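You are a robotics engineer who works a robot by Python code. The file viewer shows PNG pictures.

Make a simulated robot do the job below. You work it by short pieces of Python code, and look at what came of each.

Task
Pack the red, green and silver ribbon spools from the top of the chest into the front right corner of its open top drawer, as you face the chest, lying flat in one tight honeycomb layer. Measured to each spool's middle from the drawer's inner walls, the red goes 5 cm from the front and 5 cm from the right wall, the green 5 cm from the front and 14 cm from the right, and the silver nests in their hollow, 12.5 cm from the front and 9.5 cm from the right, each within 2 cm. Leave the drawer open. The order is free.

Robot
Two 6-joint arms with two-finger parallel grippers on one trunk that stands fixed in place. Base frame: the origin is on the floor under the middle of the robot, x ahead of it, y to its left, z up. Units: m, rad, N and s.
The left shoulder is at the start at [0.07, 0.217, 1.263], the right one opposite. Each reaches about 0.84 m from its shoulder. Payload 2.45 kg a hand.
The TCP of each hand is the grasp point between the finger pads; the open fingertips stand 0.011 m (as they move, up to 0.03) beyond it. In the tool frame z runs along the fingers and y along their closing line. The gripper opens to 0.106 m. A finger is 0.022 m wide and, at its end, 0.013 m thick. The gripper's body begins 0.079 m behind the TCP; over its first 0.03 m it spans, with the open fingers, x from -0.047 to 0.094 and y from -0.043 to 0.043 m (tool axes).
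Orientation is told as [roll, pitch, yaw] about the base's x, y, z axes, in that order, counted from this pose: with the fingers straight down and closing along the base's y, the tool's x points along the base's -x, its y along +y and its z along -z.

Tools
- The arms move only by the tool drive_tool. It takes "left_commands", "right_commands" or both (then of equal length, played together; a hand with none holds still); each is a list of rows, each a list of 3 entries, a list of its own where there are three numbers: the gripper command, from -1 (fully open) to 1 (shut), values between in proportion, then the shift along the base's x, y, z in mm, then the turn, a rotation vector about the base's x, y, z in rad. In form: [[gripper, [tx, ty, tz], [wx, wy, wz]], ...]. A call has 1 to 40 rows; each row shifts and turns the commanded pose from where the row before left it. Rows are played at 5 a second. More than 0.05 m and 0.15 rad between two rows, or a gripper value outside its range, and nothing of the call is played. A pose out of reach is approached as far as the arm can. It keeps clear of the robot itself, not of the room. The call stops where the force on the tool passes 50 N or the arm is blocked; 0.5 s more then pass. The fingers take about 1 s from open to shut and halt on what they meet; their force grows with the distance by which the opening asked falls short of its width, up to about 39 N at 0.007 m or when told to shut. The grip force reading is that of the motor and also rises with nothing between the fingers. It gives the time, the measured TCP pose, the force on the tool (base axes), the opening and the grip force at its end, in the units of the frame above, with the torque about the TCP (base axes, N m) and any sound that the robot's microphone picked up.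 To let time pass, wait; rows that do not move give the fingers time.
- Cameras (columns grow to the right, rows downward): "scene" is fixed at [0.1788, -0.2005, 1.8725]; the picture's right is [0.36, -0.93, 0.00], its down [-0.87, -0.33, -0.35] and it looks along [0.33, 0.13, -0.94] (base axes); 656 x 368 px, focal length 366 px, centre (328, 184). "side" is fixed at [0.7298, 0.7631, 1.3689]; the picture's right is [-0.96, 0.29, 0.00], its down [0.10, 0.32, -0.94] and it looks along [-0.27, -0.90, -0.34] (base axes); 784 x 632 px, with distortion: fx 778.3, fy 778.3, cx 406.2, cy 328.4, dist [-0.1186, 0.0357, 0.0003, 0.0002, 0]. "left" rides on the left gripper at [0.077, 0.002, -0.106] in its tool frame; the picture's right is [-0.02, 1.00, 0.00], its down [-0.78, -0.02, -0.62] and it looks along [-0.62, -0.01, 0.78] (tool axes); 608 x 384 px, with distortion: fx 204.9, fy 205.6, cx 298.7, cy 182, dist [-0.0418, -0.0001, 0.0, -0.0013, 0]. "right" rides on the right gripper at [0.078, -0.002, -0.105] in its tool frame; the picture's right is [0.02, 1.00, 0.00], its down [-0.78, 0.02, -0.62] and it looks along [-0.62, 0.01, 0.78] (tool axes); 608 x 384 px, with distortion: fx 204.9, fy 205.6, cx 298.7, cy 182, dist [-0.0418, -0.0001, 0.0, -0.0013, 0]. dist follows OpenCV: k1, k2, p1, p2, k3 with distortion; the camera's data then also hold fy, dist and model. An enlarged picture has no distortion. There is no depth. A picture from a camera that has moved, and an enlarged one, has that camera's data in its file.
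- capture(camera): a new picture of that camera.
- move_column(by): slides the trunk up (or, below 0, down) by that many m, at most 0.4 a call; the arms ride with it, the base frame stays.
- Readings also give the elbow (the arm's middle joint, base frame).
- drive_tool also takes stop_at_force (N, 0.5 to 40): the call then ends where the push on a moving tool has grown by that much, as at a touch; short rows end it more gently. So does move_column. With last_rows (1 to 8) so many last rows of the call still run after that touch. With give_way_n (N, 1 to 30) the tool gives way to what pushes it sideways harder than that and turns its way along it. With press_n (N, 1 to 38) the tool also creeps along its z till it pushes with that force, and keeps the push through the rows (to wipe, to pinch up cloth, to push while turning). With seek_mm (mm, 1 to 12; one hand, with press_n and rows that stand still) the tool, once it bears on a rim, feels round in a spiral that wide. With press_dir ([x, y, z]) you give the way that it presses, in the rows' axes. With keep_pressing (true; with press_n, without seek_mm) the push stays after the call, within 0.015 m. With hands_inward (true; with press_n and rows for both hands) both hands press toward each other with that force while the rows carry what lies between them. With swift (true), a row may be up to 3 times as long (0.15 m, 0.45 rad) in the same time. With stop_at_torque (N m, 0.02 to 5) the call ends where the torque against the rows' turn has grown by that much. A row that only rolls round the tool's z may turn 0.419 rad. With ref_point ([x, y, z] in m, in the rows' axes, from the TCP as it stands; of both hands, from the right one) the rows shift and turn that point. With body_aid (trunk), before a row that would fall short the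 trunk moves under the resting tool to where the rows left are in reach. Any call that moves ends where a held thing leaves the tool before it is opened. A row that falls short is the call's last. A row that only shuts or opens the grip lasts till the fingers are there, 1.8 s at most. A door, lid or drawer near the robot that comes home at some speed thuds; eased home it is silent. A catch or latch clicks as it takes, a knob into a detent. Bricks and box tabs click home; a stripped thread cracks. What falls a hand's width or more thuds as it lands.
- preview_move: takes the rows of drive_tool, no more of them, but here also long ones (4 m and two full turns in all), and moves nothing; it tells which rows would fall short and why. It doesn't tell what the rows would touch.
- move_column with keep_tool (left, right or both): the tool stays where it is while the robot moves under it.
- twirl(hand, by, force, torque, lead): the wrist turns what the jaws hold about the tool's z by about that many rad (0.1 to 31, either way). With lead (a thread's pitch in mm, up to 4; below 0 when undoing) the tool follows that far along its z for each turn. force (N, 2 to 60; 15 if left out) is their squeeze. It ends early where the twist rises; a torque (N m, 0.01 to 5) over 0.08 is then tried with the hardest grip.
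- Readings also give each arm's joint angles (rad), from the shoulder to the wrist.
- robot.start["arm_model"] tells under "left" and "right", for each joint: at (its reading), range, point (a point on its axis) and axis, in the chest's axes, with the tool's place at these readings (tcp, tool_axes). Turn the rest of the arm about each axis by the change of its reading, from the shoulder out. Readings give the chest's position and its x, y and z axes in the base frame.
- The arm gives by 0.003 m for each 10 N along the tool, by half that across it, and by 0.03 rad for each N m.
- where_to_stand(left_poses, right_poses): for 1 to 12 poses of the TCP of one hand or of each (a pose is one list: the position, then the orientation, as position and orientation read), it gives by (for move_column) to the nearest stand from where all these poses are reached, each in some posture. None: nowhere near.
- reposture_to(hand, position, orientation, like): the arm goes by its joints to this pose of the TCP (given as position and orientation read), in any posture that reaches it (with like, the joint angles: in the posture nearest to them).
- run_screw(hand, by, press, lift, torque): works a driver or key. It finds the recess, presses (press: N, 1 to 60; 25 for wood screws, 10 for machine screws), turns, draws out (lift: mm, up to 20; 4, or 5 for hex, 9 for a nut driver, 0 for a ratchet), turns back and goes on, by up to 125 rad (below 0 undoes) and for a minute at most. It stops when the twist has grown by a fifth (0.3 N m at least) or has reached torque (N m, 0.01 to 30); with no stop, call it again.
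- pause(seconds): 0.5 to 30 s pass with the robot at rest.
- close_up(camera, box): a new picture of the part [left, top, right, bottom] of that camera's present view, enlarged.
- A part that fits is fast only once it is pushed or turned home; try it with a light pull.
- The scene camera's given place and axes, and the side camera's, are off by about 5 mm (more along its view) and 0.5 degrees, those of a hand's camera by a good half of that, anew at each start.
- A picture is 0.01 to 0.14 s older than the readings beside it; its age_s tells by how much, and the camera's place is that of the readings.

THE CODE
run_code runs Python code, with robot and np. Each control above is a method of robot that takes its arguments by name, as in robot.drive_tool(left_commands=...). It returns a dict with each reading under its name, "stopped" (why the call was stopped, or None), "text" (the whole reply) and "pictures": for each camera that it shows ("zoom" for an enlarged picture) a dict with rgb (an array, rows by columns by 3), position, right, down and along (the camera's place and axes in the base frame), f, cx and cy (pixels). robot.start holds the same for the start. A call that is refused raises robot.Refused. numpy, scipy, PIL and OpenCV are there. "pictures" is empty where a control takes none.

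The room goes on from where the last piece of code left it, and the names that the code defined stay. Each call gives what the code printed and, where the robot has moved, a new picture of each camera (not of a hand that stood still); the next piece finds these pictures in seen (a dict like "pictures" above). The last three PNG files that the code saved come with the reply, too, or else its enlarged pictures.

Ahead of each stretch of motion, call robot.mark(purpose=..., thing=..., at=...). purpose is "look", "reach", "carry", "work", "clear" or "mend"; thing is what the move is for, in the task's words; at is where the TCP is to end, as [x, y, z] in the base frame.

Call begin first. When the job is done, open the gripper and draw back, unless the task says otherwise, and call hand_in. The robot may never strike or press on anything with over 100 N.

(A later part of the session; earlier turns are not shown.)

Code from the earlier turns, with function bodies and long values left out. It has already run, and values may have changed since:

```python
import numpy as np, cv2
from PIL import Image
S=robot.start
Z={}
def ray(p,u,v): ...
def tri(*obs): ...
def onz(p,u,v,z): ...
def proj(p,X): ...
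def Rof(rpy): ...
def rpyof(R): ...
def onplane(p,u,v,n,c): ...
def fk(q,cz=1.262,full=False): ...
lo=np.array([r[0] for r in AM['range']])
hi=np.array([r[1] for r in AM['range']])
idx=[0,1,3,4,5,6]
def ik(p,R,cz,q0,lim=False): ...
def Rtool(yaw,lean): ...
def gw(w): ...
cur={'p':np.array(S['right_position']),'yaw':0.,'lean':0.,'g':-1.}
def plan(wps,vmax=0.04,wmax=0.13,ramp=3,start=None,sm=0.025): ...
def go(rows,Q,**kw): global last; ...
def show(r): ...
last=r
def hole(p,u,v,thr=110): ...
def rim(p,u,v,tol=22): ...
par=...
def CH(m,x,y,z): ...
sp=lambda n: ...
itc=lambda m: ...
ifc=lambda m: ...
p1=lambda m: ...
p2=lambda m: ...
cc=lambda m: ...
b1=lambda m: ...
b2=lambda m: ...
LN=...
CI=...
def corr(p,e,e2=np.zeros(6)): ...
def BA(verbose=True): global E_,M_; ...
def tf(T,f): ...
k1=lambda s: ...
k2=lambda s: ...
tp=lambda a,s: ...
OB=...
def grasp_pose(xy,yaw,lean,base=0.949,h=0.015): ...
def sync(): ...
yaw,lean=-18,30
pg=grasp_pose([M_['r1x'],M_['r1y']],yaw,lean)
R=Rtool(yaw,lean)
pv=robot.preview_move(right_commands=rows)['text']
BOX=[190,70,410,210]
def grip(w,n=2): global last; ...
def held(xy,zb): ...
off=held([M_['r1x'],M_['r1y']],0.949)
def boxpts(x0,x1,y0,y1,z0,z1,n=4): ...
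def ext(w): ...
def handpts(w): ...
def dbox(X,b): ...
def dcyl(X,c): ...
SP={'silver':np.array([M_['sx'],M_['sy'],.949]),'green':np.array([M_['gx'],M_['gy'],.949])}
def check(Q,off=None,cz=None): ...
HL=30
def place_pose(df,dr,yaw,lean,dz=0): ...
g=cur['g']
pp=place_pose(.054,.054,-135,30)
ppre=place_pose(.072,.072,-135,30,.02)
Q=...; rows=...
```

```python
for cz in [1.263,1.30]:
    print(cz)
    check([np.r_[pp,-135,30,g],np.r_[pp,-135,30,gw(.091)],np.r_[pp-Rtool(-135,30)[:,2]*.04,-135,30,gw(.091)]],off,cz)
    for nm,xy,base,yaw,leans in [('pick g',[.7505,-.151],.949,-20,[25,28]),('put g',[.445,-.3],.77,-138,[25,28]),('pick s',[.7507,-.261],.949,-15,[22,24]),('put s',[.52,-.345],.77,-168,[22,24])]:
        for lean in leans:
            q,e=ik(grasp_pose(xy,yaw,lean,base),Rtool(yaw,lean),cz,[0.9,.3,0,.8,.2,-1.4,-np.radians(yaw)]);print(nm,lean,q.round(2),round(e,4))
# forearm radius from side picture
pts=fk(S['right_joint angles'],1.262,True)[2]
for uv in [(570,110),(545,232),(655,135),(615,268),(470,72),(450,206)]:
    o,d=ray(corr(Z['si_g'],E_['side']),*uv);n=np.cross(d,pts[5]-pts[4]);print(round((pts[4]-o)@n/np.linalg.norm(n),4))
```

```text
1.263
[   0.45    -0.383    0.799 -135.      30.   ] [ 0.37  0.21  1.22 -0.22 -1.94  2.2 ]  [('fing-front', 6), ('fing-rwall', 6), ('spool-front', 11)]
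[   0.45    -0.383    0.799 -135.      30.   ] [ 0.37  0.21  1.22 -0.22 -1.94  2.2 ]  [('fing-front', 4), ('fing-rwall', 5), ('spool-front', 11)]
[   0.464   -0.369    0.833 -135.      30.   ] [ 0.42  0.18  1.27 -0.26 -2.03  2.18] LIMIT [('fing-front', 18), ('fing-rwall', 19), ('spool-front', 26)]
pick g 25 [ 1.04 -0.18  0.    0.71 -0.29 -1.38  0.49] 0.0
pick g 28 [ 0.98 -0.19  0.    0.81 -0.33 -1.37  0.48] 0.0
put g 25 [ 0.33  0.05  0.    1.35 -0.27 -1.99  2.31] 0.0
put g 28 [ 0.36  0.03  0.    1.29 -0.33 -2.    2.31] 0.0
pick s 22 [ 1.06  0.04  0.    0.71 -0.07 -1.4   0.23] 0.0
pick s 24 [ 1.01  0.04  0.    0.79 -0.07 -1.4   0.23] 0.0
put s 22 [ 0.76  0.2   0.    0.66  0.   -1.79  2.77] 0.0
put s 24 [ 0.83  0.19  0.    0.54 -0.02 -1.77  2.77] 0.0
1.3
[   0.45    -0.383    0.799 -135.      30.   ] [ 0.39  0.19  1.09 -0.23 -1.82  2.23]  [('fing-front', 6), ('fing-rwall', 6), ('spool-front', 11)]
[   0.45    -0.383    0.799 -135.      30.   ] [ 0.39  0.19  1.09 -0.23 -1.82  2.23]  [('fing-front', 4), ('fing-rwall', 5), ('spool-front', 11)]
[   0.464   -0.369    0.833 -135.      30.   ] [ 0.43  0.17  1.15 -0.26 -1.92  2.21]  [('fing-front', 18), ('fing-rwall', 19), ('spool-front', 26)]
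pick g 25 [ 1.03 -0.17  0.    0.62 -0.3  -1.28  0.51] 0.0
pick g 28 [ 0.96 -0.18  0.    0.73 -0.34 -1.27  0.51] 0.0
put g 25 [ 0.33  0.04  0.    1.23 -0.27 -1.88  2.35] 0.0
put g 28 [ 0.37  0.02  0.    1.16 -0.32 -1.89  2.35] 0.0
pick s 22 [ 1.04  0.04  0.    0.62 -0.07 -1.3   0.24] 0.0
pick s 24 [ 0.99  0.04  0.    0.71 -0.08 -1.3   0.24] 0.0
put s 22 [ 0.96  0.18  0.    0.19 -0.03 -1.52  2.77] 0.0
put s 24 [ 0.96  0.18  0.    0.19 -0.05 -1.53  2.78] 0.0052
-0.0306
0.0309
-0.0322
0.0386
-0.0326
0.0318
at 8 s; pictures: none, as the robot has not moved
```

```python
robot.mark(purpose='carry',thing='red ribbon spool',at=pp.tolist())
last=robot.move_column(by=0.03);sync();show(last)
rows,Q=plan([([.70,-.395,1.018],-26,29,g),([.62,-.365,1.015],-40,27,g),([.545,-.345,.86],-110,27,g),(ppre,-135,30,g)],sm=[.03,.06,.05],vmax=.035)
pv=robot.preview_move(right_commands=rows)['text'];print(len(rows),pv)
if 'short' not in pv and last['stopped'] is None and last['right_gripper_width']>.08: go(rows,Q)
Z['r4']=robot.close_up(camera='right',box=BOX)['pictures']['zoom']
Z['si4']=robot.close_up(camera='side',box=[270,320,430,460])['pictures']['zoom']
```

```text
stopped None t 9.6 cmd [ 0.7582 -0.4155  1.0077] {'position': [0.7582, -0.4155, 1.0077], 'orientation': [-0.005, -0.52, -0.312], 'wrist_force': [0.3, 0.9, -0.4], 'wrist_torque': [0.01, 0.01, -0.01], 'gripper_width': 0.0829, 'grip_force': 23.4, 'joint angles': [1.101, 0.284, 0.0, 0.574, 0.084, -1.168, 0.084], 'elbow': [0.3389, -0.3015, 1.1878]} chest [0.0049, 0.0013, 1.2911]
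20 every row is in reach
stopped None t 14.7 cmd [ 0.4683 -0.3654  0.8187] {'position': [0.4678, -0.3656, 0.8189], 'orientation': [-0.005, -0.527, -2.354], 'wrist_force': [0.1, 0.3, -0.9], 'wrist_torque': [-0.03, 0.0, 0.01], 'gripper_width': 0.0829, 'grip_force': 22.9, 'joint angles': [0.44, 0.157, 0.0, 1.124, -0.267, -1.904, 2.218], 'elbow': [0.223, -0.2646, 1.038]} chest [0.0045, 0.0006, 1.2911]
at 15 s; pictures: scene, right, left, side, 040_zoom.png, 041_zoom.png
```

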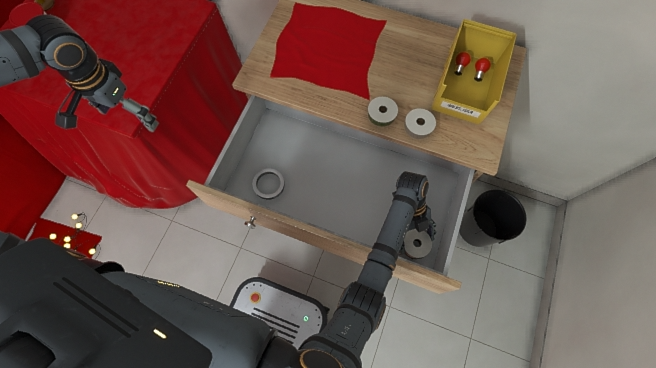

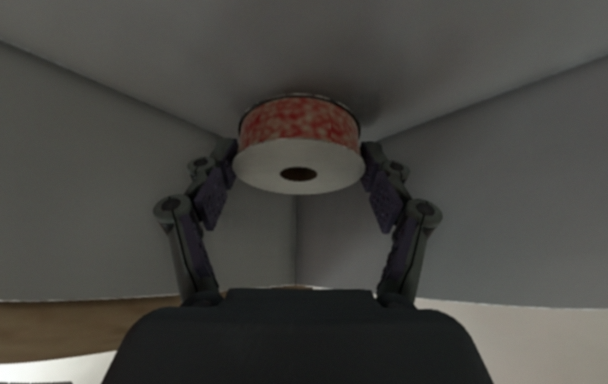

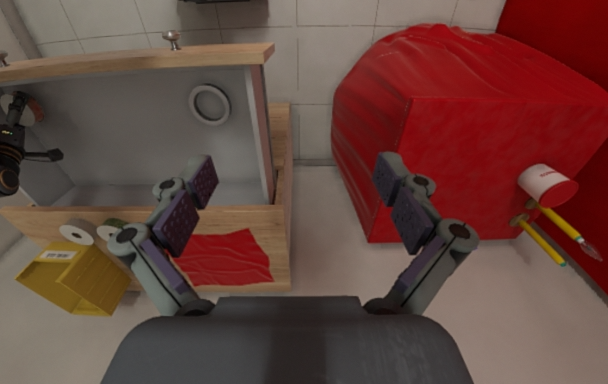

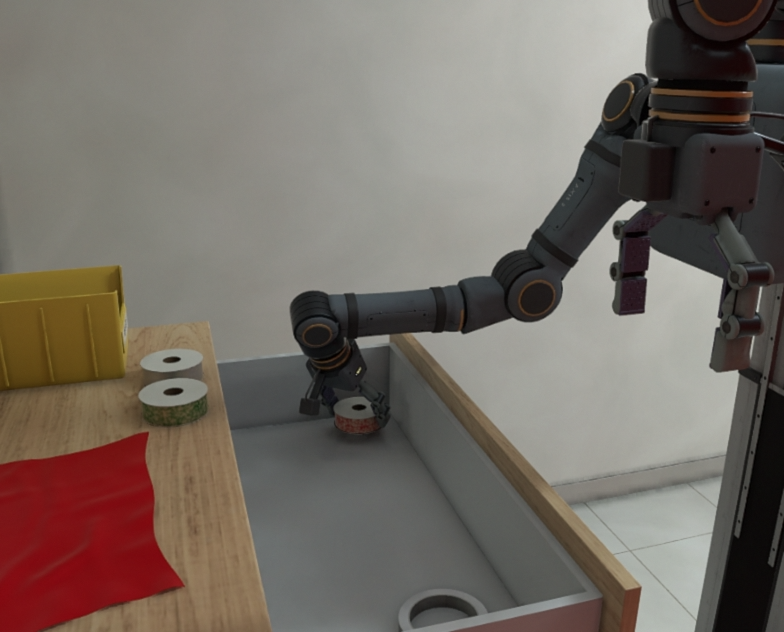

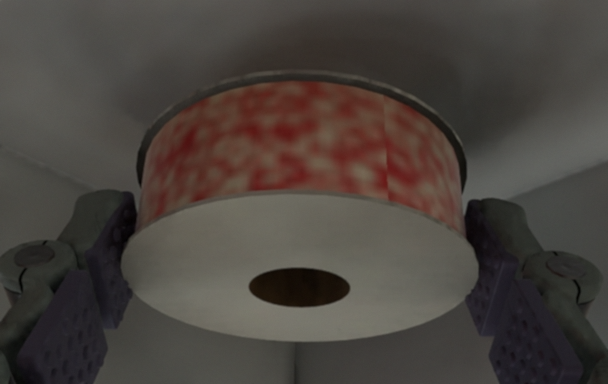

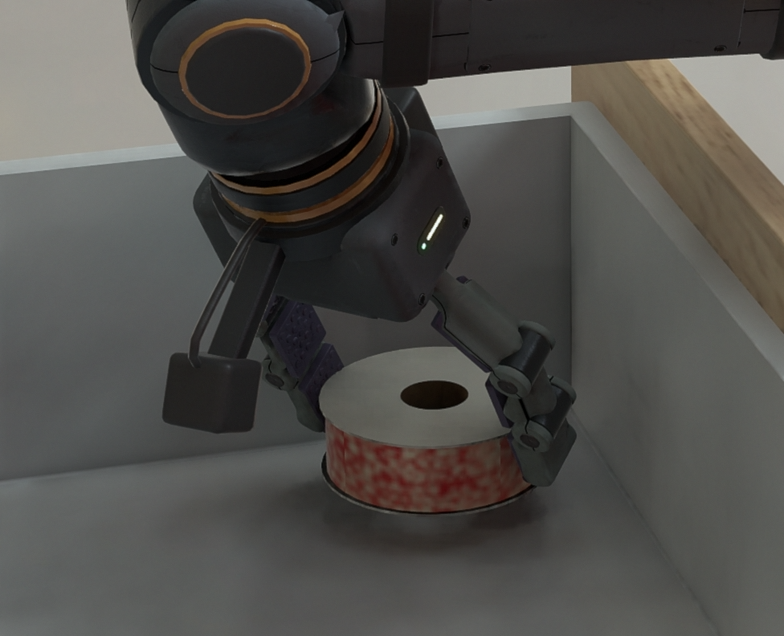

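```python
Z['r4full']=seen['right']
T4=(np.array(last['right_position']),Rof(last['right_orientation']))
pc=corr(Z['r4full'],E_['right'])
im=cv2.resize(np.clip(pc['rgb']*1.8,0,255).astype(np.uint8),None,fx=2,fy=2,interpolation=cv2.INTER_CUBIC)
for z in [M_['zf'],M_['zw']]:
    for t in np.linspace(0,.25,26):
        for X in [CH(M_,M_['xf']+t,M_['yr'],z),CH(M_,M_['xf'],M_['yr']+t,z),CH(M_,M_['xf'],M_['yr'],M_['zf']+t/2)]:
            cv2.circle(im,tuple((proj(pc,X)*2).round().astype(int)),1,(255,255,0),-1)
Image.fromarray(im).save('ov.png')
top=T4[0]+T4[1]@off+[0,0,.0275];print(top,tri((corr(Z['r4'],E_['right']),299,287.5),(corr(Z['si4'],E_['side']),434,395)))
```

```text
[ 0.4619 -0.3717  0.8173] (array([ 0.4639, -0.3686,  0.8186]), [0.0006, 0.0006])
at 15 s; pictures: ov.png
```

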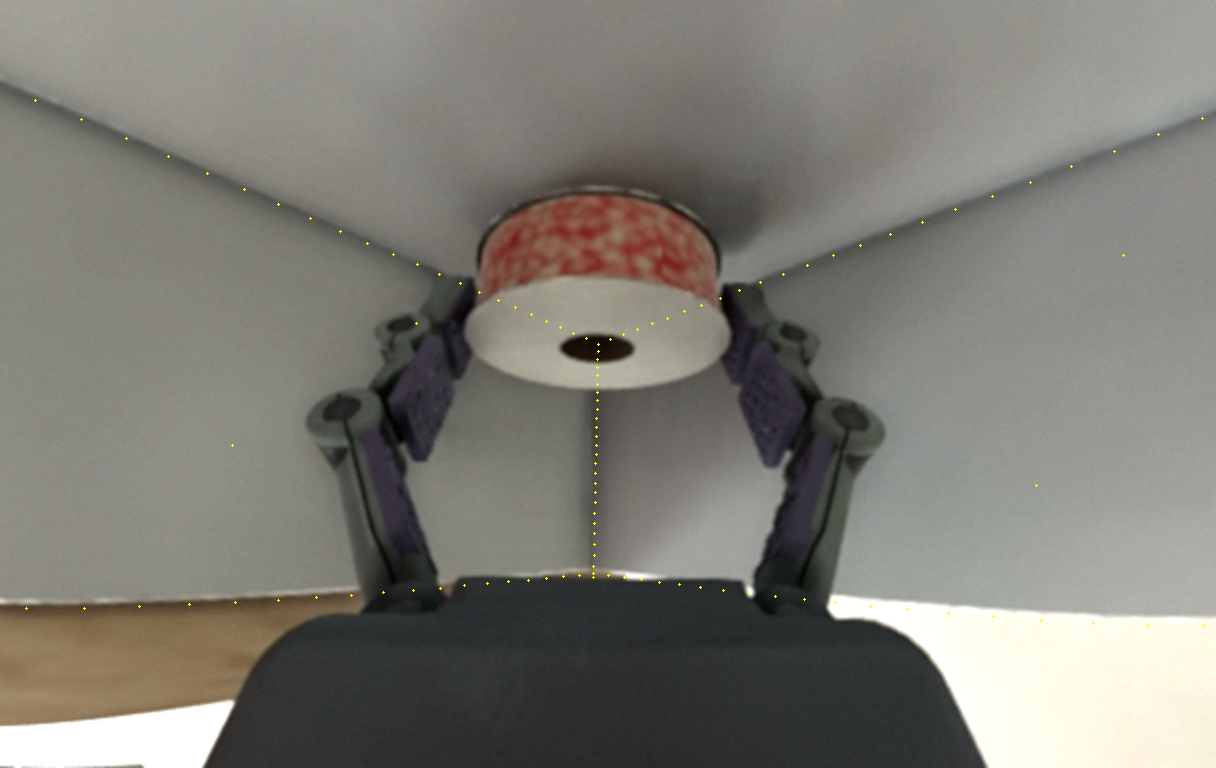

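```python
LN+=[('right','r4full',u/2-.25,v/2-.25,f,ax,.6) for u,v,f,ax in [(36,96,ifc,'y'),(245,184,ifc,'y'),(418,261,ifc,'y'),(1202,114,ifc,'x'),(1030,178,ifc,'x'),(807,262,ifc,'x'),(591,420,ifc,'z'),(589,540,ifc,'z'),(26,599,itc,'y'),(316,590,itc,'y'),(870,596,itc,'x'),(1200,615,itc,'x')]]
par.update(hx=-.006,hy=0,hz=.006)
hh=lambda m:[m['hx'],m['hy'],m['hz']]
T3=(np.array([0.7574,-0.416,0.9781]),Rof([-0.005,-0.524,-0.315]))
OB+=[('right','r4',299,287.5,tf(T4,hh),1.5),('side','si4',434,395,tf(T4,hh),2),('right','r3',299,287.5,tf(T3,hh),1.5),('right','r2',300.5,285.5,sp('r1'),1.5)]
CI+=[('right','r4',np.array([(121,266),(478,268),(299,193),(299,341)]),tf(T4,hh),2)]
BA(False);print(tf(T4,hh)(M_),tf(T3,hh)(M_))
```

```text
{'psi': (-0.0008, 3.0), 'xf': (0.3891, 0.8), 'yr': (-0.4429, 0.8), 'zw': (0.8929, 1.2), 'zf': (0.769, 1.4), 'xp1': (0.3766, 1.0), 'xp2': (0.3603, 1.0), 'yp': (-0.4858, 0.9), 'zp': (0.9235, 1.5), 'xc': (0.6898, 1.3), 'yc': (-0.4995, 2.5), 'zc': (0.9472, 2.3), 'zs': (0.9768, 1.2), 'rad': (0.042, 0.2), 'r0x': (0.7502, 0.7), 'r0y': (-0.3704, 0.7), 'r1x': (0.7648, 0.7), 'r1y': (-0.4177, 0.6), 'sx': (0.7501, 0.7), 'sy': (-0.26, 0.5), 'gx': (0.7501, 0.8), 'gy': (-0.1497, 0.8), 'b1x': (0.8139, 2.3), 'b1y': (-0.2849, 3.2), 'b2x': (0.8143, 2.3), 'b2y': (-0.4175, 3.2), 'bz': (1.0733, 2.2), 'k1x': (0.0126, 0.7), 'k2x': (0.013, 0.7), 'ky': (0.0659, 0.5), 'k1z': (-0.0209, 1.3), 'k2z': (-0.0536, 1.2), 'tz': (0.01, 1.4), 'tx': (0.0109, 0.3), 'ty': (0.0539, 0.5), 'hx': (-0.0067, 0.9), 'hy': (-0.0006, 0.5), 'hz': (0.0053, 1.5)}
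{'scene': array([ 0.0003,  0.002 , -0.0001, -0.0075,  0.0011,  0.0024]), 'side': array([ 0.0021,  0.0001, -0.0058,  0.0021,  0.0014, -0.0045]), 'right': array([-0.0009,  0.0005,  0.0041, -0.0038,  0.0018, -0.0026]), 'left': array([ 0.0012,  0.0001,  0.0055,  0.0004,  0.0043, -0.001 ])}
[ 0.4613 -0.3711  0.8177] [ 0.7653 -0.4193  0.9769]
at 15 s; pictures: none, as the robot has not moved
```

```python
pp=place_pose(.0535,.0535,-135,30)
rows,Q=plan([(pp+[0,0,.007],-135,30,g),(pp+[0,0,-.003],-135,30,g)],vmax=.005,sm=.005)
robot.mark(purpose='carry',thing='red ribbon spool',at=pp.tolist())
go(rows,Q,stop_at_force=3);print(pp)
Z['r5']=robot.close_up(camera='right',box=BOX)['pictures']['zoom']
Z['si5']=robot.close_up(camera='side',box=[300,350,430,455])['pictures']['zoom']
```

```text
stopped stopped in row 11 (right hand): the force on the tool changed by as much as was asked; the commanded pose now lies on the row's line, as far along as the tool got t 17.8 cmd [ 0.4483 -0.3833  0.7951] {'position': [0.4476, -0.384, 0.7983], 'orientation': [-0.006, -0.527, -2.354], 'wrist_force': [-0.3, -0.1, -0.6], 'wrist_torque': [0.01, 0.01, 0.01], 'gripper_width': 0.0829, 'grip_force': 23.1, 'joint angles': [0.372, 0.199, 0.0, 1.145, -0.223, -1.861, 2.224], 'elbow': [0.2021, -0.2754, 1.0324]} chest [0.0045, 0.0004, 1.2911]
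[ 0.4483 -0.3833  0.7981]
at 18 s; pictures: scene, right, side, 044_zoom.png, 045_zoom.png
```

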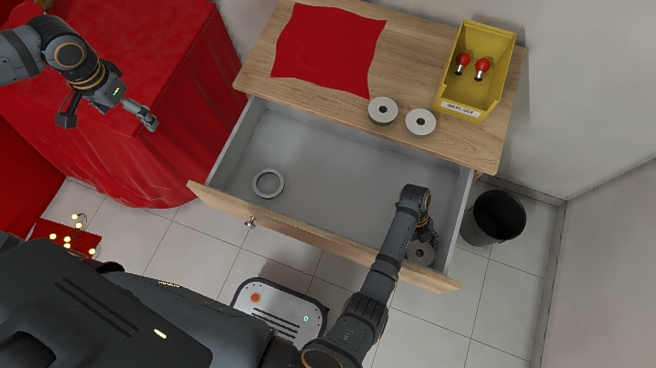

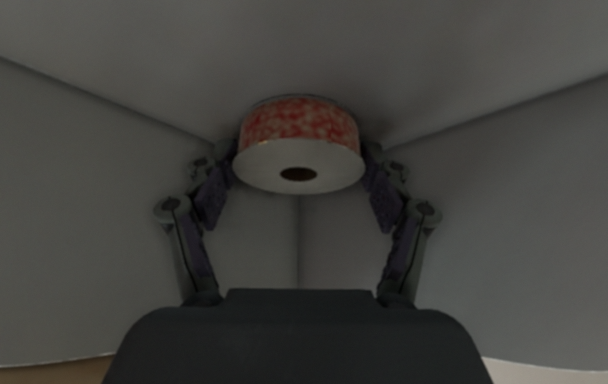

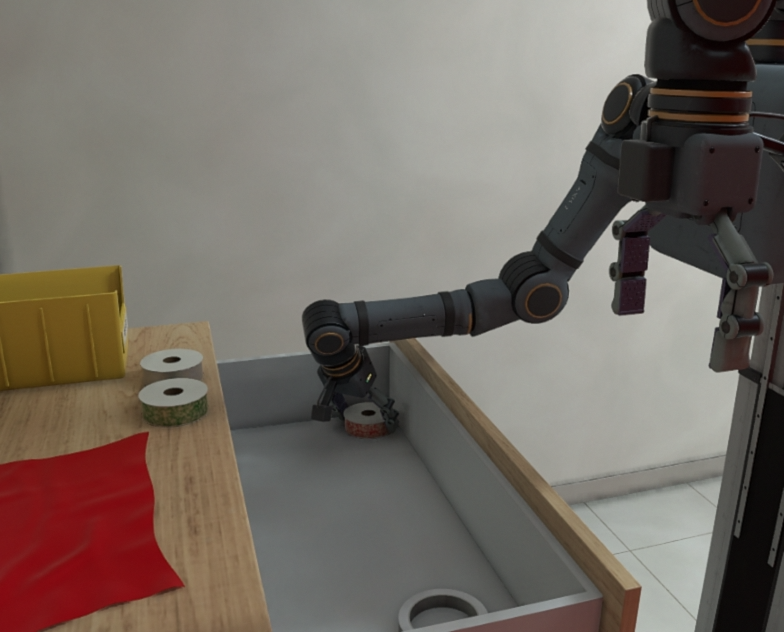

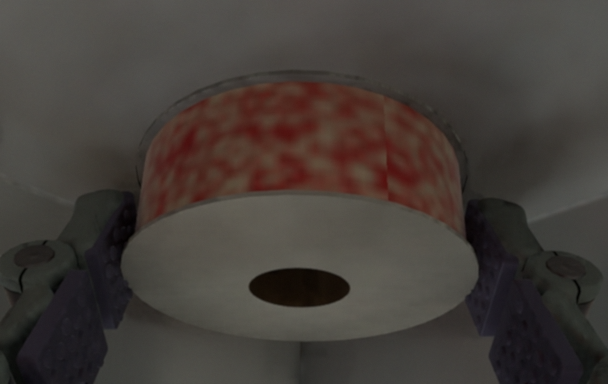

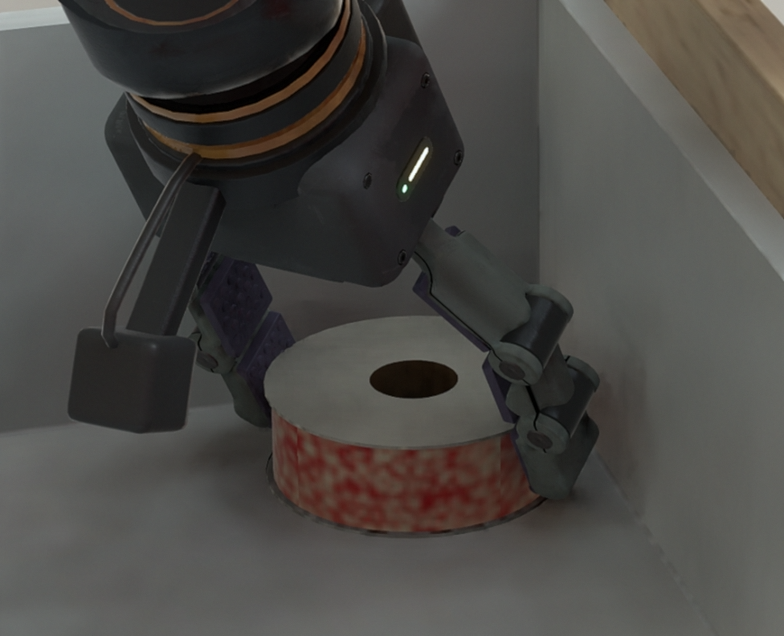

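```python
sync()
SP['red']=np.array(last['right_position'])+Rof(last['right_orientation'])@off;print(SP['red'])
out=cur['p']-Rtool(-135,30)[:,2]*.045
robot.mark(purpose='clear',thing='red ribbon spool',at=out.tolist())
grip(.092,1)
print('cloth corner',onz(corr(Z['sc_sp'],E_['scene']),88,87,.949))
yaw,lean=-28,26;g=cur['g']
pg=grasp_pose([M_['gx'],M_['gy']],yaw,lean);R=Rtool(yaw,lean)
rows,Q=plan([(out+[.004,.004,0],-135,30,g),([.545,-.305,.89],-100,27,-1),([.62,-.215,1.02],-48,26,-1),(pg-R[:,2]*.06,yaw,lean,-1)],sm=[.015,.05,.06],vmax=.035)
check(Q);print(len(rows),robot.preview_move(right_commands=rows)['text'])
check([np.r_[pg-R[:,2]*d,yaw,lean,-1] for d in (.04,.02,0)])
```

```text
[ 0.4417 -0.3901  0.7692]
stopped None t 18.3 cmd [ 0.4476 -0.384   0.7983] {'position': [0.4474, -0.384, 0.7985], 'orientation': [-0.006, -0.528, -2.356], 'wrist_force': [-0.5, 0.1, 0.5], 'mean force': [-0.31, 0.31, 0.19], 'wrist_torque': [0.0, 0.01, 0.01], 'gripper_width': 0.0922, 'grip_force': 0.1, 'joint angles': [0.372, 0.199, 0.0, 1.145, -0.223, -1.861, 2.222], 'elbow': [0.2021, -0.2754, 1.0324]} chest [0.0044, 0.0005, 1.2911]
cloth corner [ 0.7836 -0.1017  0.949 ]
[   0.448   -0.384    0.798 -135.      30.   ] [ 0.37  0.2   1.14 -0.22 -1.85  2.22]  [('fing-front', 3), ('fing-rwall', 3), ('fing-red', 3)]
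[   0.451   -0.381    0.805 -135.      30.   ] [ 0.38  0.19  1.15 -0.23 -1.87  2.22]  [('fing-red', 3), ('fing-front', 6), ('fing-rwall', 6)]
[   0.459   -0.373    0.82  -135.      30.   ] [ 0.4   0.18  1.16 -0.25 -1.91  2.21]  [('fing-red', 8), ('fing-front', 14), ('fing-rwall', 14)]
[   0.474   -0.36     0.841 -132.113   29.753] [ 0.44  0.14  1.19 -0.3  -1.95  2.16]  [('fing-front', 27), ('fing-rwall', 29), ('fing-red', 29)]
[   0.489   -0.347    0.852 -125.082   29.15 ] [ 0.45  0.1   1.22 -0.36 -1.93  2.04]  [('fing-front', 40), ('fing-red', 45), ('fing-rwall', 45)]
[   0.505   -0.335    0.863 -118.052   28.547] [ 0.46  0.07  1.24 -0.41 -1.91  1.93]  [('fing-front', 52), ('arm-panel', 57), ('fing-red', 60)]
[   0.52    -0.324    0.874 -111.019   27.968] [ 0.48  0.03  1.26 -0.45 -1.88  1.81]  [('arm-panel', 62), ('fing-front', 64), ('fing-red', 76)]
[   0.535   -0.312    0.886 -103.979   27.483] [ 0.49 -0.    1.28 -0.49 -1.86  1.7 ]  [('arm-panel', 67), ('fing-front', 76), ('fing-top', 76)]
[  0.548  -0.3     0.9   -96.932  27.104] [ 0.5  -0.04  1.31 -0.52 -1.84  1.57]  [('fing-top', 65), ('arm-panel', 73), ('fing-silver', 85)]
[  0.559  -0.287   0.916 -89.881  26.833] [ 0.51 -0.07  1.35 -0.55 -1.83  1.45]  [('fing-top', 57), ('fing-silver', 76), ('arm-panel', 79)]
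[  0.57   -0.275   0.933 -82.826  26.67 ] [ 0.52 -0.1   1.38 -0.57 -1.82  1.32]  [('fing-top', 48), ('fing-silver', 67), ('arm-panel', 86)]
[  0.58   -0.263   0.951 -75.771  26.534] [ 0.53 -0.12  1.42 -0.58 -1.81  1.2 ]  [('fing-top', 42), ('fing-silver', 58), ('fing-green', 83)]
[  0.59   -0.251   0.968 -68.715  26.398] [ 0.55 -0.15  1.45 -0.58 -1.8   1.07]  [('fing-top', 35), ('fing-silver', 53), ('fing-green', 72)]
[  0.601  -0.238   0.986 -61.66   26.265] [ 0.57 -0.17  1.46 -0.58 -1.8   0.95]  [('fing-top', 39), ('fing-silver', 52), ('fing-green', 62)]
[  0.614  -0.224   1.001 -54.604  26.148] [ 0.61 -0.19  1.46 -0.56 -1.78  0.84]  [('fing-top', 44), ('fing-green', 48), ('fing-silver', 58)]
[  0.633  -0.206   1.015 -47.548  26.055] [ 0.66 -0.21  1.41 -0.54 -1.76  0.75]  [('fing-green', 37), ('fing-top', 52), ('fing-silver', 71)]
[  0.656  -0.186   1.024 -40.939  26.005] [ 0.73 -0.23  1.32 -0.51 -1.71  0.68]  [('fing-green', 35), ('fing-top', 60), ('fing-silver', 85)]
[  0.682  -0.165   1.028 -35.673  26.   ] [ 0.81 -0.24  1.18 -0.47 -1.65  0.65]  [('fing-green', 37), ('fing-top', 64), ('fing-silver', 72)]
[  0.703  -0.148   1.031 -31.41   26.   ] [ 0.89 -0.24  1.04 -0.44 -1.58  0.63]  [('fing-green', 41), ('fing-silver', 64), ('fing-top', 66)]
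[  0.716  -0.137   1.032 -28.853  26.   ] [ 0.95 -0.25  0.94 -0.42 -1.54  0.61]  [('fing-green', 46), ('fing-silver', 62), ('fing-top', 68)]
[  0.72   -0.134   1.033 -28.     26.   ] [ 0.97 -0.25  0.91 -0.41 -1.52  0.61]  [('fing-green', 47), ('fing-silver', 62), ('fing-top', 69)]
20 every row is in reach
[  0.728  -0.138   1.015 -28.     26.   ] [ 0.99 -0.23  0.82 -0.4  -1.46  0.63]  [('fing-green', 29), ('fing-silver', 43), ('fing-top', 51)]
[  0.736  -0.142   0.997 -28.     26.   ] [ 1.02 -0.21  0.72 -0.39 -1.38  0.65]  [('fing-green', 14), ('fing-silver', 25), ('fing-top', 33)]
[  0.744  -0.146   0.979 -28.     26.   ] [ 1.07 -0.2   0.57 -0.37 -1.29  0.68]  [('fing-green', 10), ('fing-silver', 13), ('fing-top', 15)]
at 18 s; pictures: scene, right, side
```

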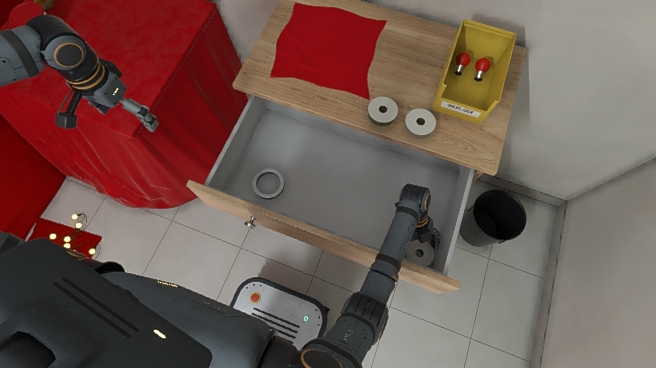

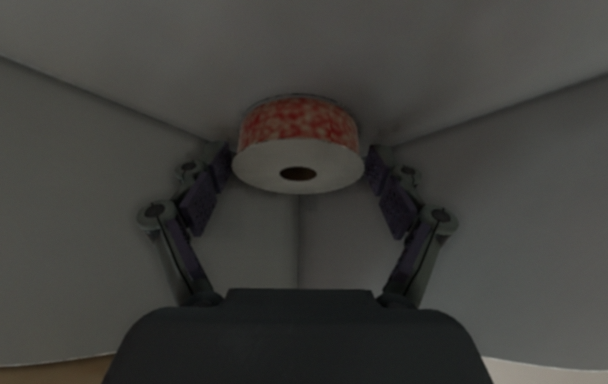

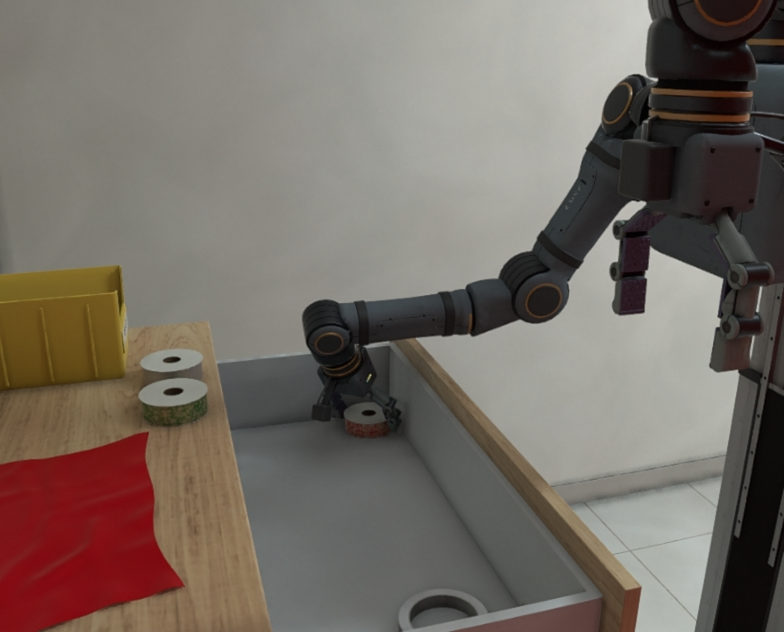

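```python
yaw,lean=-25,26
pg=grasp_pose([M_['gx'],M_['gy']],yaw,lean,base=.950);R=Rtool(yaw,lean)
rows,Q=plan([(out+[.004,.004,0],-135,30,g),([.545,-.305,.89],-100,27,-1),([.62,-.215,1.02],-48,26,-1),(pg-R[:,2]*.05,yaw,lean,-1)],sm=[.015,.05,.06],vmax=.035,ramp=4)
robot.mark(purpose='reach',thing='green ribbon spool',at=pg.tolist())
go(rows,Q)
Z['r6']=robot.close_up(camera='right',box=[190,30,410,170])['pictures']['zoom']
Z['sc6']=robot.close_up(camera='scene',box=[360,215,480,290])['pictures']['zoom']
Z['si6']=robot.close_up(camera='side',box=[300,350,430,455])['pictures']['zoom']
```

```text
stopped None t 23.7 cmd [ 0.7236 -0.1374  1.0248] {'position': [0.7249, -0.1365, 1.0266], 'orientation': [-0.004, -0.452, -0.434], 'wrist_force': [-0.7, 0.7, 0.2], 'wrist_torque': [0.0, -0.01, 0.01], 'gripper_width': 0.1048, 'grip_force': 0.1, 'joint angles': [0.955, -0.234, 0.0, 0.922, -0.387, -1.501, 0.55], 'elbow': [0.3233, -0.1479, 1.1478]} chest [0.0036, 0.0022, 1.2934]
at 24 s; pictures: scene, right, side, 051_zoom.png, 052_zoom.png, 053_zoom.png
```

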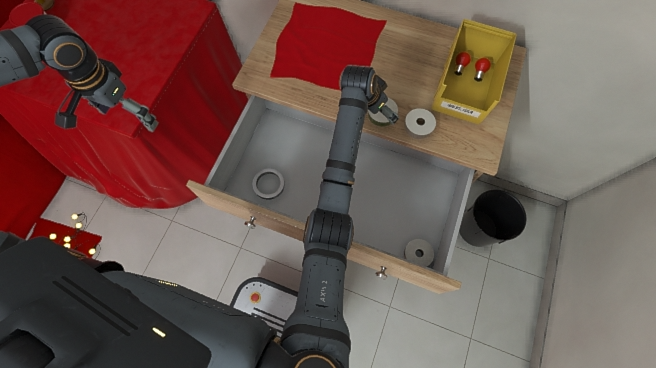

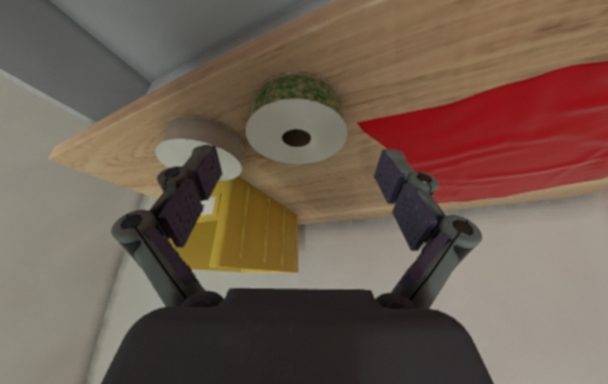

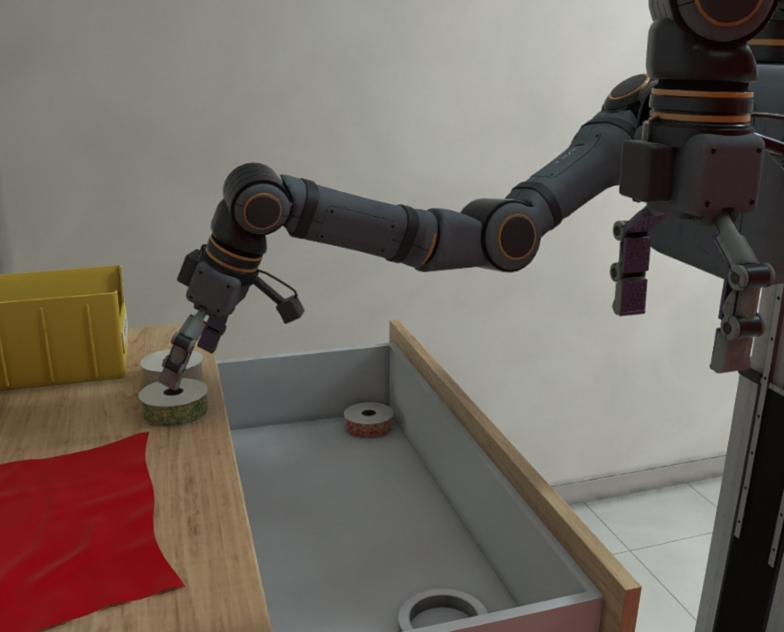

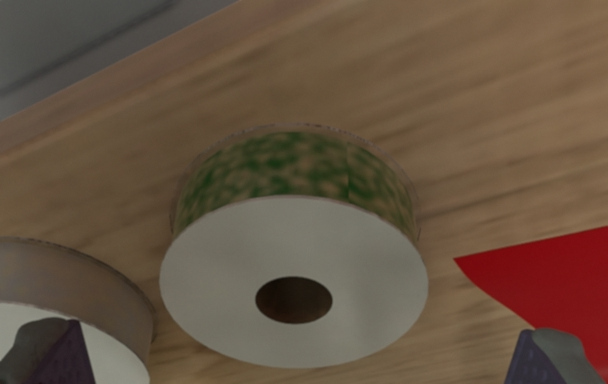

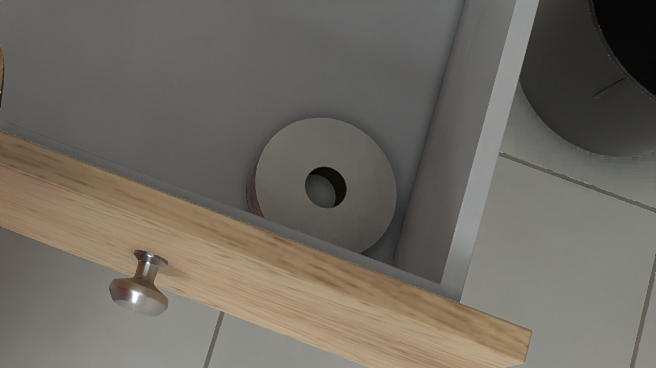

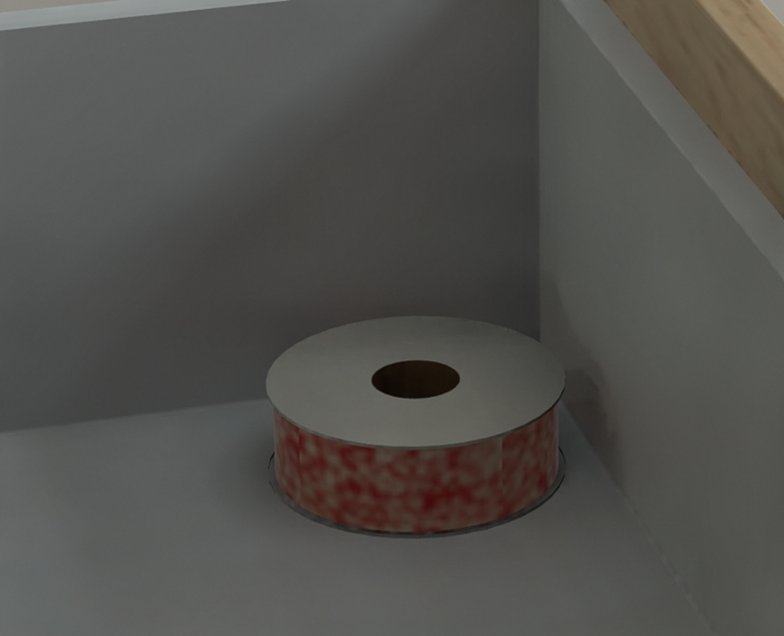

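```python
C=lambda c,k:corr(Z[k],E_[c])
X,e=tri((C('scene','sc6'),326,187),(C('side','si6'),415.5,379));print('red',X,e,X[0]-M_['xf'],X[1]-M_['yr'])
G=onz(C('right','r6'),294,300.5,M_['zs']);print('green',G,M_['gx'],M_['gy'])
gxy=(G[:2]+[M_['gx'],M_['gy']])/2
if np.linalg.norm(G[:2]-gxy)<.002:
    sync();pg=grasp_pose(gxy,yaw,lean,base=.950,h=.014)
    rows,Q=plan([(pg,yaw,lean,-1)],vmax=.016,ramp=2)
    go(rows,Q)
    Z['r7']=robot.close_up(camera='right',box=BOX)['pictures']['zoom']
    uv=proj(C('right','r7'),[*gxy,M_['zs']]);h=hole(Z['r7'],*uv,70)[0];print(uv,h)
    if last['stopped'] is None and np.linalg.norm(uv-h[0])<10: grip(.077,1)
    Z['r8']=robot.close_up(camera='right',box=BOX)['pictures']['zoom']
    Z['si8']=robot.close_up(camera='side',box=[105,345,245,455])['pictures']['zoom']
```

```text
red [ 0.4408 -0.3885  0.7965] [0.0, 0.0] 0.051713920406763036 0.05442209366926398
green [ 0.7493 -0.1508  0.9768] 0.7500502714267717 -0.14974844982352345
stopped None t 25.1 cmd [ 0.7426 -0.147   0.9799] {'position': [0.7426, -0.1484, 0.9778], 'orientation': [-0.004, -0.452, -0.433], 'wrist_force': [0.0, -0.4, -0.1], 'wrist_torque': [0.04, -0.01, 0.03], 'gripper_width': 0.1048, 'grip_force': 0.1, 'joint angles': [1.018, -0.19, 0.0, 0.67, -0.356, -1.318, 0.602], 'elbow': [0.3328, -0.1615, 1.1634]} chest [0.0037, 0.0021, 1.2934]
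[303.2563 296.3742] ((304.11505126953125, 294.0262756347656), (44.37945556640625, 101.40079498291016), 90.71400451660156)
stopped None t 26.3 cmd [ 0.7426 -0.147   0.9799] {'position': [0.7434, -0.1476, 0.978], 'orientation': [-0.001, -0.459, -0.434], 'wrist_force': [0.2, -0.1, 1.2], 'mean force': [-0.04, -0.12, 0.31], 'wrist_torque': [-0.02, 0.0, 0.03], 'gripper_width': 0.0835, 'grip_force': 29.9, 'joint angles': [1.011, -0.194, 0.0, 0.681, -0.36, -1.316, 0.602], 'elbow': [0.3319, -0.1585, 1.1637]} chest [0.0036, 0.0021, 1.2934]
at 26 s; pictures: scene, right, side, 056_zoom.png, 058_zoom.png, 059_zoom.png
```

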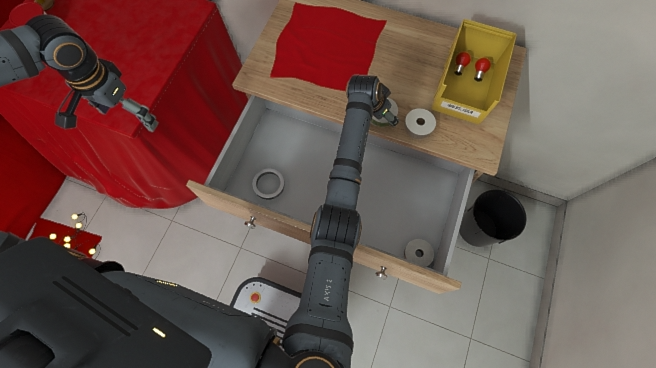

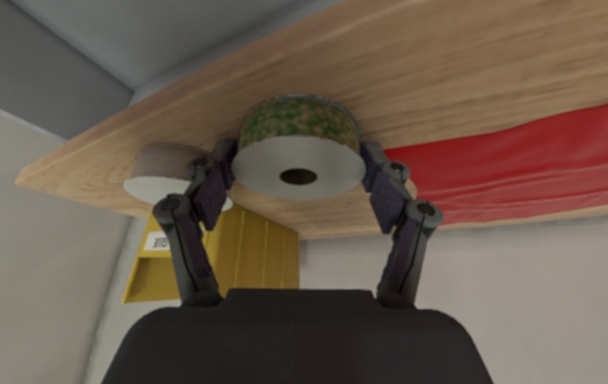

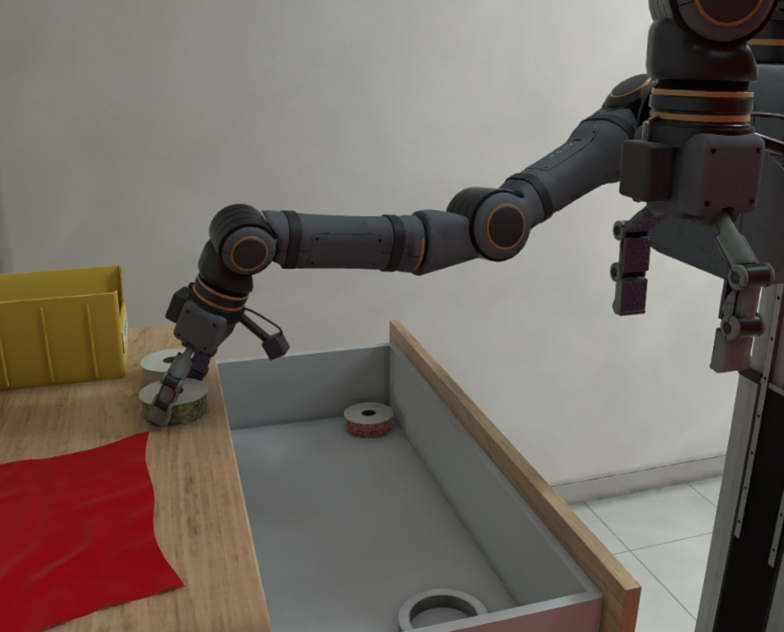

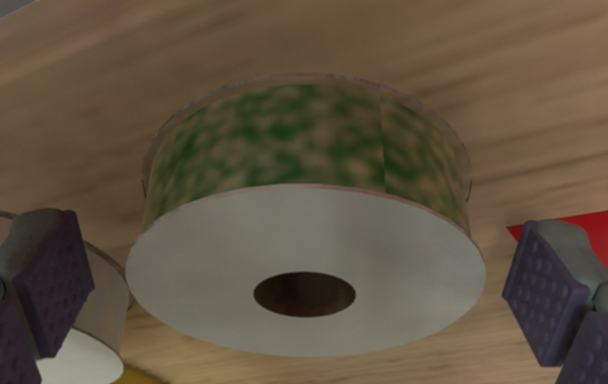

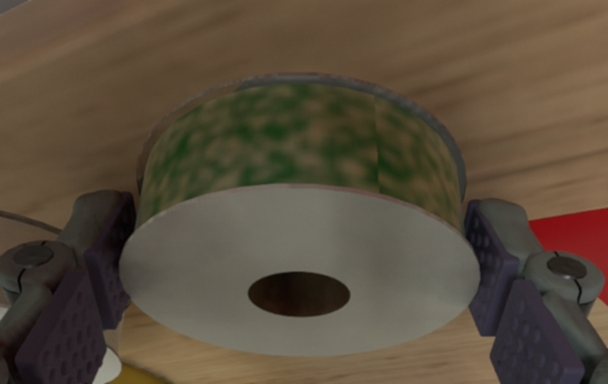

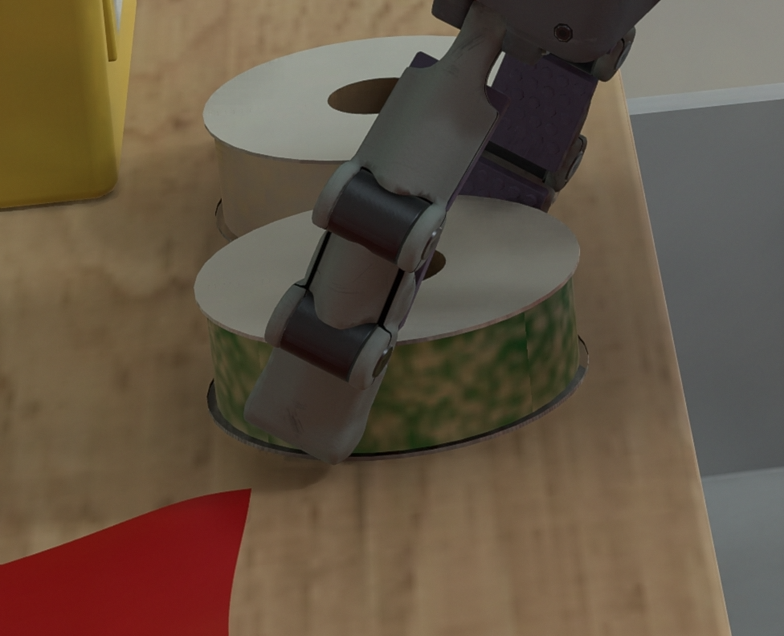

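```python
cur['p']=pg-np.array([.0013,.0009,.0018]);g=cur['g'];HL=26
SP['red']=np.array([.4411,-.3890,.769]);SP.pop('green')
off=held(gxy,.949);off[1]=0;print(off)
for y_ in [-134,-137,-140]:
    pp=place_pose(.053,.1425,y_,26);check([np.r_[pp,y_,26,gw(.091)]]);
pp=place_pose(.053,.1425,-137,26);ppre=place_pose(.064,.155,-137,26,.016)
rows,Q=plan([(cur['p']+[-.006,.002,.045],-25,26,g),([.63,-.185,1.02],-42,26,g),([.535,-.26,.86],-108,26,g),(ppre,-137,26,g)],sm=[.025,.06,.05],vmax=.035)
check(Q,off);print(len(rows),robot.preview_move(right_commands=rows)['text'])
```

```text
[0.0067 0.     0.029 ]
[   0.447   -0.296    0.798 -134.      26.   ] [ 0.31  0.03  1.27 -0.31 -1.88  2.28]  [('fing-front', 2), ('fing-red', 10), ('fing-panel', 15)]
[   0.447   -0.296    0.798 -137.      26.   ] [ 0.32  0.04  1.25 -0.29 -1.9   2.33]  [('fing-front', 4), ('fing-red', 7), ('fing-panel', 16)]
[   0.447   -0.296    0.798 -140.      26.   ] [ 0.34  0.04  1.23 -0.27 -1.91  2.38]  [('fing-red', 4), ('fing-front', 6), ('fing-panel', 18)]
[  0.741  -0.148   0.978 -25.     26.   ] [ 1.02 -0.19  0.65 -0.35 -1.3   0.61]  [('spool-top', 0), ('fing-top', 3), ('fing-silver', 15)]
[  0.74   -0.148   0.986 -25.     26.   ] [ 1.02 -0.19  0.68 -0.35 -1.33  0.6 ]  [('spool-top', 7), ('fing-top', 11), ('fing-silver', 15)]
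[  0.737  -0.147   1.005 -25.044  26.   ] [ 1.01 -0.2   0.75 -0.36 -1.39  0.58]  [('fing-silver', 20), ('spool-top', 26), ('spool-silver', 27)]
[  0.716  -0.153   1.022 -28.089  26.   ] [ 0.92 -0.21  0.96 -0.39 -1.52  0.58]  [('spool-silver', 29), ('fing-silver', 37), ('spool-top', 44)]
[  0.684  -0.165   1.022 -33.216  26.   ] [ 0.8  -0.23  1.17 -0.45 -1.62  0.61]  [('spool-silver', 31), ('spool-top', 43), ('fing-top', 46)]
[  0.654  -0.177   1.017 -39.523  26.   ] [ 0.7  -0.25  1.32 -0.52 -1.69  0.67]  [('spool-top', 38), ('spool-silver', 38), ('fing-top', 41)]
[  0.631  -0.189   1.005 -46.744  26.   ] [ 0.63 -0.26  1.4  -0.57 -1.72  0.76]  [('spool-top', 29), ('fing-top', 35), ('spool-silver', 49)]
[  0.615  -0.198   0.99  -53.964  26.   ] [ 0.59 -0.26  1.42 -0.61 -1.74  0.87]  [('fing-top', 31), ('spool-top', 31), ('spool-silver', 60)]
[  0.602  -0.207   0.973 -61.185  26.   ] [ 0.56 -0.25  1.41 -0.64 -1.75  0.99]  [('fing-top', 31), ('spool-top', 42), ('fing-silver', 68)]
[  0.592  -0.215   0.956 -68.405  26.   ] [ 0.54 -0.23  1.39 -0.65 -1.76  1.12]  [('fing-top', 39), ('spool-top', 53), ('fing-silver', 69)]
[  0.582  -0.223   0.938 -75.626  26.   ] [ 0.53 -0.22  1.36 -0.65 -1.77  1.25]  [('fing-top', 46), ('spool-top', 64), ('fing-silver', 74)]
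[  0.571  -0.231   0.921 -82.846  26.   ] [ 0.52 -0.2   1.32 -0.64 -1.79  1.38]  [('fing-top', 57), ('spool-top', 75), ('fing-silver', 81)]
[  0.561  -0.24    0.903 -90.067  26.   ] [ 0.51 -0.17  1.28 -0.62 -1.8   1.51]  [('fing-top', 67), ('arm-panel', 80), ('body-top', 86)]
[  0.55   -0.248   0.886 -97.287  26.   ] [ 0.51 -0.15  1.24 -0.59 -1.81  1.65]  [('arm-panel', 73), ('fing-top', 74), ('body-top', 88)]
[   0.537   -0.255    0.87  -104.508   26.   ] [ 0.5  -0.12  1.21 -0.55 -1.83  1.78]  [('arm-panel', 67), ('fing-top', 86), ('fing-front', 86)]
[   0.522   -0.262    0.856 -111.728   26.   ] [ 0.48 -0.09  1.2  -0.51 -1.85  1.9 ]  [('arm-panel', 60), ('spool-red', 67), ('fing-front', 73)]
[   0.506   -0.269    0.843 -118.949   26.   ] [ 0.45 -0.07  1.2  -0.47 -1.87  2.02]  [('spool-red', 48), ('arm-panel', 53), ('fing-front', 58)]
[   0.487   -0.275    0.831 -126.169   26.   ] [ 0.42 -0.04  1.21 -0.42 -1.9   2.14]  [('spool-red', 33), ('fing-front', 41), ('arm-panel', 45)]
[   0.471   -0.28     0.822 -132.186   26.   ] [ 0.39 -0.02  1.23 -0.37 -1.92  2.24]  [('spool-red', 23), ('fing-front', 27), ('spool-front', 35)]
[   0.461   -0.282    0.816 -135.797   26.   ] [ 0.37  0.    1.24 -0.33 -1.93  2.3 ]  [('spool-red', 19), ('fing-front', 19), ('spool-front', 25)]
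[   0.458   -0.283    0.814 -137.      26.   ] [ 0.36  0.01  1.24 -0.32 -1.93  2.32]  [('fing-front', 17), ('spool-red', 18), ('spool-front', 22)]
20 right hand would fall short: row 7, 8, 9, 10, 11, 12, 13, 14, 15, 16, 17, 18, 19, 20 (row 7: the arm would meet the robot's body; short by 0.013 m and 0.07 rad; another posture of the arm reaches the last pose; with body_aid the robot looks for a place from which the rows are in reach)
at 26 s; pictures: scene, side
```

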